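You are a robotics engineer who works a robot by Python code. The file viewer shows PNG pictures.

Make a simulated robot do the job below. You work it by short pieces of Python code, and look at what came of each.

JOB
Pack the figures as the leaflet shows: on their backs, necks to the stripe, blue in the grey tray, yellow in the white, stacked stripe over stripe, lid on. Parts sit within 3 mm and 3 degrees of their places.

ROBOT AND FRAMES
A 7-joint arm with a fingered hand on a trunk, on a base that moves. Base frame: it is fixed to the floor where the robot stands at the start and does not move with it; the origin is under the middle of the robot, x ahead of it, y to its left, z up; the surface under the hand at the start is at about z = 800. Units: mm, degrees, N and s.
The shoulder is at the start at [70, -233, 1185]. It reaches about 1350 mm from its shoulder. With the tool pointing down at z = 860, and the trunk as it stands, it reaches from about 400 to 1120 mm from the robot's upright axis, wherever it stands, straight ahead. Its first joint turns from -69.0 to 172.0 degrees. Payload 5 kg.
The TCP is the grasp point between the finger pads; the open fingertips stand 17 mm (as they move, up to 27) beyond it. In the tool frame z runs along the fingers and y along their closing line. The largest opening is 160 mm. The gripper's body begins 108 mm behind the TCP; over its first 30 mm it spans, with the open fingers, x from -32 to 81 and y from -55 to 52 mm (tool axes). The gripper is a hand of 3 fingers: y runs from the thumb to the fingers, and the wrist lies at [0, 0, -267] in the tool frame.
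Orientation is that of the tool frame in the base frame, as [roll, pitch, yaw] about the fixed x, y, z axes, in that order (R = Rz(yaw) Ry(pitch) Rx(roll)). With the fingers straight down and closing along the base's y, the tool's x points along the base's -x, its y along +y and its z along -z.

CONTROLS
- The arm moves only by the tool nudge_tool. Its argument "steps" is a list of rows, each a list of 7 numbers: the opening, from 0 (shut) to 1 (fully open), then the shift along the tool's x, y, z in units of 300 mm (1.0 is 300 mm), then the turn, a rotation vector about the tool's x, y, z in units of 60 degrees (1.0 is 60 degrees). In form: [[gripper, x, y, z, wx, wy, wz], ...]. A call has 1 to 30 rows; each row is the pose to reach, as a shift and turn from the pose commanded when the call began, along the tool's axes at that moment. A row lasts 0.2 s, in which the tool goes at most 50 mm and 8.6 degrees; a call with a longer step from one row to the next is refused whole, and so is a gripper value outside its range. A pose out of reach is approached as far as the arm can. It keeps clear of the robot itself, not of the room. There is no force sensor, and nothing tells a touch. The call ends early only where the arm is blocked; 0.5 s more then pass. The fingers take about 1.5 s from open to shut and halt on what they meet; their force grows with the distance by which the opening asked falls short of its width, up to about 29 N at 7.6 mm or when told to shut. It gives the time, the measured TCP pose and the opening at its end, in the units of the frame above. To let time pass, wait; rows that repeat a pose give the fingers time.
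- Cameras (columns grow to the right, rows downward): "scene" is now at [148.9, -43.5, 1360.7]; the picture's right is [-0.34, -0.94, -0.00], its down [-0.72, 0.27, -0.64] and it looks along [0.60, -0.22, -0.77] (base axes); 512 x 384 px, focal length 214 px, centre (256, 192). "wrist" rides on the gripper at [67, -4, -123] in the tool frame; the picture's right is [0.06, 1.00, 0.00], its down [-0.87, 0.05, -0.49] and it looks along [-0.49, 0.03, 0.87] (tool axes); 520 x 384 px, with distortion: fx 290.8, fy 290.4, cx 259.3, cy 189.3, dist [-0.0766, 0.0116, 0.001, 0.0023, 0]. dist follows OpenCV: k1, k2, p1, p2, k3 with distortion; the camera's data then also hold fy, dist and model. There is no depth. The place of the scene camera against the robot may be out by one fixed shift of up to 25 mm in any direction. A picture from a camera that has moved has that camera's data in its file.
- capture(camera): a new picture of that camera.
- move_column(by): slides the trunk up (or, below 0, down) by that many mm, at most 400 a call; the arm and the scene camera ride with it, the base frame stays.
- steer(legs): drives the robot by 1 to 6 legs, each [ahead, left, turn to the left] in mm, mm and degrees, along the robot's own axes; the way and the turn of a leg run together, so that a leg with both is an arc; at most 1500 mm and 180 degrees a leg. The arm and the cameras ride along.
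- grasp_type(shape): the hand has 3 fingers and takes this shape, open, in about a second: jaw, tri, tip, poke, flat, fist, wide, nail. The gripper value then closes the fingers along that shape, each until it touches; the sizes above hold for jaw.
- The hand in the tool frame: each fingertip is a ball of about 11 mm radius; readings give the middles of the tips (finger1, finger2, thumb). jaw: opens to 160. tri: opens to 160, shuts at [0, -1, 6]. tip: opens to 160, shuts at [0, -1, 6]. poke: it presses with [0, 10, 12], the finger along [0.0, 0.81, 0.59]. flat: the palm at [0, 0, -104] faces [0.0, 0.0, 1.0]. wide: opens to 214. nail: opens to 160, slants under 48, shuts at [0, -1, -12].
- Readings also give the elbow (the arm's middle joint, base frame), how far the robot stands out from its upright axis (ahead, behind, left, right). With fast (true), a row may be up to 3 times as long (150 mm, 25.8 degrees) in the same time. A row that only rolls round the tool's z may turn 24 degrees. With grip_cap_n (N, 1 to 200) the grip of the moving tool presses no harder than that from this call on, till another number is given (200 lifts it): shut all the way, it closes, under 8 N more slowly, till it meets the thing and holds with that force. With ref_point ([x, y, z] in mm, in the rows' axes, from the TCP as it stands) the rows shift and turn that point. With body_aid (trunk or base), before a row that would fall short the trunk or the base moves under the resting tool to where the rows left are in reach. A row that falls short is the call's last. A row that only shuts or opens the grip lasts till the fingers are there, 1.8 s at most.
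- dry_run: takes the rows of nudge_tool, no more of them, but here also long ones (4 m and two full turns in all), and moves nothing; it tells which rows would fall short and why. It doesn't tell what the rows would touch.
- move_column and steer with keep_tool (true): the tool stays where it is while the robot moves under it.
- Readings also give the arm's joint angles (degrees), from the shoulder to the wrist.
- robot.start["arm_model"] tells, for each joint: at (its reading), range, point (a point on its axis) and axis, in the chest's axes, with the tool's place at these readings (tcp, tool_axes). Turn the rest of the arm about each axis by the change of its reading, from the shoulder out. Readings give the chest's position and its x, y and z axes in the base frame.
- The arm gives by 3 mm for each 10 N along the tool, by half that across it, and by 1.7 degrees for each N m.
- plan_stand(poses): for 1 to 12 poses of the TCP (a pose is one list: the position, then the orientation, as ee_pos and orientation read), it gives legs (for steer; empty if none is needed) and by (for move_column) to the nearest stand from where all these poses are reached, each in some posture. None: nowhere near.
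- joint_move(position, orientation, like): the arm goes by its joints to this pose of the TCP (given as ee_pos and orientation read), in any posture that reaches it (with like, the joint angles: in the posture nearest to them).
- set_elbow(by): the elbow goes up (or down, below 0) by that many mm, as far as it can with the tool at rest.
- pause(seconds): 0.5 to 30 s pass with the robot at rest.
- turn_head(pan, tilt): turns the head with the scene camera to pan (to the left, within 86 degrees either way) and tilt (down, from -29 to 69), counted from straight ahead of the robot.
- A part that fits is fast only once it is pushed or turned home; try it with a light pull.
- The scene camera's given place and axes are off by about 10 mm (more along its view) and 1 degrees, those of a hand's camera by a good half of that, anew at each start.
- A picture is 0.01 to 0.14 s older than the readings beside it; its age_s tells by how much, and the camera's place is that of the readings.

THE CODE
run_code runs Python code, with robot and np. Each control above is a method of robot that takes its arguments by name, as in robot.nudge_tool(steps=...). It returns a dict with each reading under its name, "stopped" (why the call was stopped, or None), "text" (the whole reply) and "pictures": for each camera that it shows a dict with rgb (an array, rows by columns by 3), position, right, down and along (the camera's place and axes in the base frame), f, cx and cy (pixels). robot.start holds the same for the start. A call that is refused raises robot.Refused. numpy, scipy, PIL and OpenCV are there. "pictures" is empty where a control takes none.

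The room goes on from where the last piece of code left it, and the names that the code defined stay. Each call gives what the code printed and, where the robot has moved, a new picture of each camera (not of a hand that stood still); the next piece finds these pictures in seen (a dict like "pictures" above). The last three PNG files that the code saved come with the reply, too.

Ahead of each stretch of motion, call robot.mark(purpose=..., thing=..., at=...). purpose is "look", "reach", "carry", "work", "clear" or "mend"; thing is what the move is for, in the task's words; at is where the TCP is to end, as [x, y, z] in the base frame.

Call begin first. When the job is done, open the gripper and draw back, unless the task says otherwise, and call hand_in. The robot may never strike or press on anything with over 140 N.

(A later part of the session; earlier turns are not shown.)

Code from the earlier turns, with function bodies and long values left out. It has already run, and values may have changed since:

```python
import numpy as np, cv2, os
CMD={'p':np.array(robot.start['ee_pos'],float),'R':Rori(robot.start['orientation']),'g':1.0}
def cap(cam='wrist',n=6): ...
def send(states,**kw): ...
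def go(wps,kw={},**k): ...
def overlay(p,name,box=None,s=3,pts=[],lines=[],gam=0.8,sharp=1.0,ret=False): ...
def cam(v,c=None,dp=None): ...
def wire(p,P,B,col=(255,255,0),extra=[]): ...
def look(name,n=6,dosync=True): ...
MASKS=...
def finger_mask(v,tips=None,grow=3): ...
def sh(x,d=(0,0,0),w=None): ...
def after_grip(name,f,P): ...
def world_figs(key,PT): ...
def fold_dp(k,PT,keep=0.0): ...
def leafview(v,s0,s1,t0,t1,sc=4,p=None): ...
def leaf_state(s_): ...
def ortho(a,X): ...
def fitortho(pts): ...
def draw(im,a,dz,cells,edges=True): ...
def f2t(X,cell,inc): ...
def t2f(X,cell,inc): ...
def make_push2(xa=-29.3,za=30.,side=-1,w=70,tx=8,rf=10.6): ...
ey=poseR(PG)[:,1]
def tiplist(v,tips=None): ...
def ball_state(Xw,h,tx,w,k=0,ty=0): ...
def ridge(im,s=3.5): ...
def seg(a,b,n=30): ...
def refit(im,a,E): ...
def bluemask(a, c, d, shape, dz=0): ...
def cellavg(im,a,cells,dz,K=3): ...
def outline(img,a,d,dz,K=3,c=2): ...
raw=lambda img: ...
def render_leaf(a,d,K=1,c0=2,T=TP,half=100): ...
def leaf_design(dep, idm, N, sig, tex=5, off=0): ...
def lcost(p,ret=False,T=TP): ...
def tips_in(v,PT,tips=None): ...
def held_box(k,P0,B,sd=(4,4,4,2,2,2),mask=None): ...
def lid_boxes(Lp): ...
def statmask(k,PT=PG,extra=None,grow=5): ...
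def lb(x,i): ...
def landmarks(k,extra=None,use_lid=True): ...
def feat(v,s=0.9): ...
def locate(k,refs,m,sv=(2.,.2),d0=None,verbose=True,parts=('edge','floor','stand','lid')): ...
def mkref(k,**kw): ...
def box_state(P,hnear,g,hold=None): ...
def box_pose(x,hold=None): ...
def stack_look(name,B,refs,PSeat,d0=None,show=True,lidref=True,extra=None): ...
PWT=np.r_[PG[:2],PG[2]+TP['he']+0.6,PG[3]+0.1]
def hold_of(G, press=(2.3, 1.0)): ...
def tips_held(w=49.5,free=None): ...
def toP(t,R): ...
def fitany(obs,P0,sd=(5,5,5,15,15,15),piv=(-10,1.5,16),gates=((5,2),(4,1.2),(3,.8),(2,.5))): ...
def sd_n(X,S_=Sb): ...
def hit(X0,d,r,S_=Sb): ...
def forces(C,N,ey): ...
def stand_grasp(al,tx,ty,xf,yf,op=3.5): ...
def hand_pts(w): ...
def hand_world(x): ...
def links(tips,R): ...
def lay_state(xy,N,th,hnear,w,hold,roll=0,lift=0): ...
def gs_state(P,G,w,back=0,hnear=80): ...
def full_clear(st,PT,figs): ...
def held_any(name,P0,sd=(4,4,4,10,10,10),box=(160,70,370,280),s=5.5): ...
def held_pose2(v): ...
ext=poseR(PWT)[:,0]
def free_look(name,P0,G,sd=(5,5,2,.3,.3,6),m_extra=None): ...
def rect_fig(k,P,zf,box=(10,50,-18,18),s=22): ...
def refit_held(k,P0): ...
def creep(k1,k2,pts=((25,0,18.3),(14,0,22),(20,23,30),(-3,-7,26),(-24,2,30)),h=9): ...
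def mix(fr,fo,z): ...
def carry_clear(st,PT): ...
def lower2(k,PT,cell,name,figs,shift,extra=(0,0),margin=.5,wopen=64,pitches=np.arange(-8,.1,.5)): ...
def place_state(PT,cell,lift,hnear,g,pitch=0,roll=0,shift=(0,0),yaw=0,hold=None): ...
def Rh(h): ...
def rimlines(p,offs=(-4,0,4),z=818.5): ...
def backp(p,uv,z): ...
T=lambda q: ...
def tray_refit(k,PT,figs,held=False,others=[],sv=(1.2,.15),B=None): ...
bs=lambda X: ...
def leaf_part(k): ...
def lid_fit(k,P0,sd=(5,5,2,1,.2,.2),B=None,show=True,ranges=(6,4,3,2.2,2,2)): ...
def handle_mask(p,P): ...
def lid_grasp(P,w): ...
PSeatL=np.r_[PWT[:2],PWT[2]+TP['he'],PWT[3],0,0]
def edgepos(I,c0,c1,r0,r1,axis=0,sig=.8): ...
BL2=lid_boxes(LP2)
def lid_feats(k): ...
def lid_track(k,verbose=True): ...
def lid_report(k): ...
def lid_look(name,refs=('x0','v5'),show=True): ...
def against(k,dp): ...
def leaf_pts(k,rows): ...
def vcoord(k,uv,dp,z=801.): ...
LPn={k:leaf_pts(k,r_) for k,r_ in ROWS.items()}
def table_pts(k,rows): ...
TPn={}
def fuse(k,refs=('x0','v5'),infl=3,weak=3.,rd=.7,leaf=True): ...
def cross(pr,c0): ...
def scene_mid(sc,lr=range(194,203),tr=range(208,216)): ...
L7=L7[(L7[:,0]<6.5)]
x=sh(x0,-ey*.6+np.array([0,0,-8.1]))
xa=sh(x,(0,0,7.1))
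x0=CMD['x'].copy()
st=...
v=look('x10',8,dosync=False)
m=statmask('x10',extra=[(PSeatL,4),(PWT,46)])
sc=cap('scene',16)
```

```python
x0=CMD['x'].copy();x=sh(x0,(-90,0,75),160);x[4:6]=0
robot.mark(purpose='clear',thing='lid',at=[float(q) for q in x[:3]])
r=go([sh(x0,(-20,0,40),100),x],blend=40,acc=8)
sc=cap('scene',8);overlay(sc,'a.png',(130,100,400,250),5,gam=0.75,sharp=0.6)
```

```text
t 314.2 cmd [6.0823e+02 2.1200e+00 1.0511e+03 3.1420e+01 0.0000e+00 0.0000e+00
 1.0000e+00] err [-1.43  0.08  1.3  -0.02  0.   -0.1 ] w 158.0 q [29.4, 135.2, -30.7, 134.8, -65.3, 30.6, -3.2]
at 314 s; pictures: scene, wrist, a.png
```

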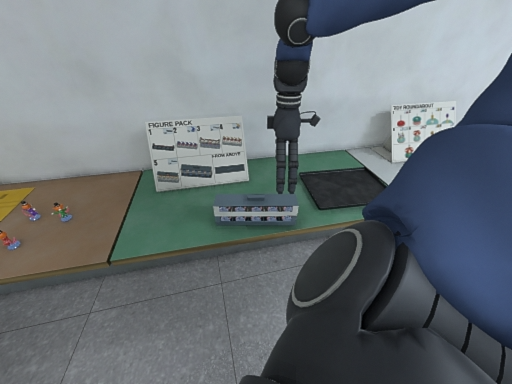

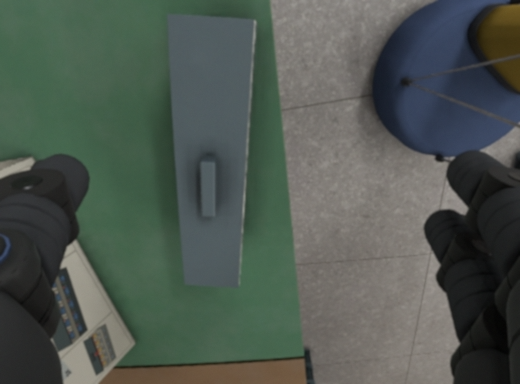

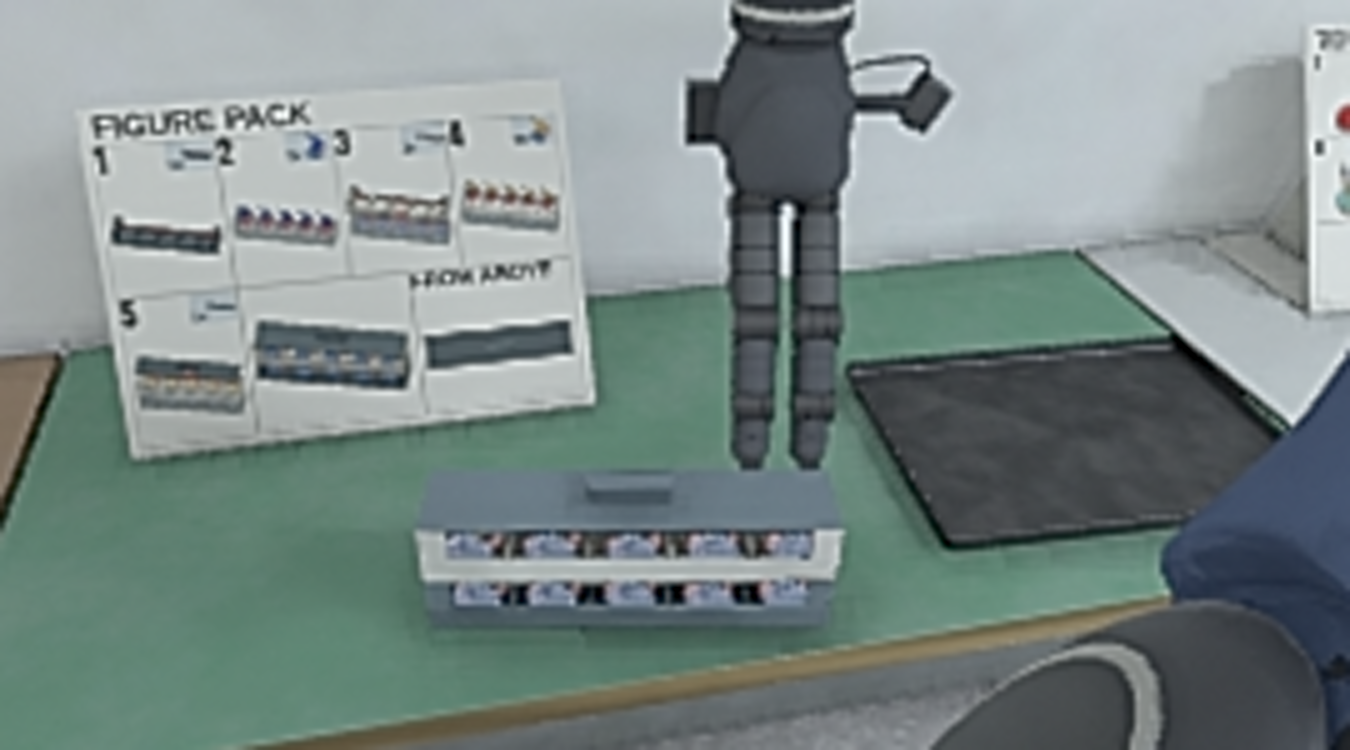

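Request:
hand_in()

```text
Handed in.
```

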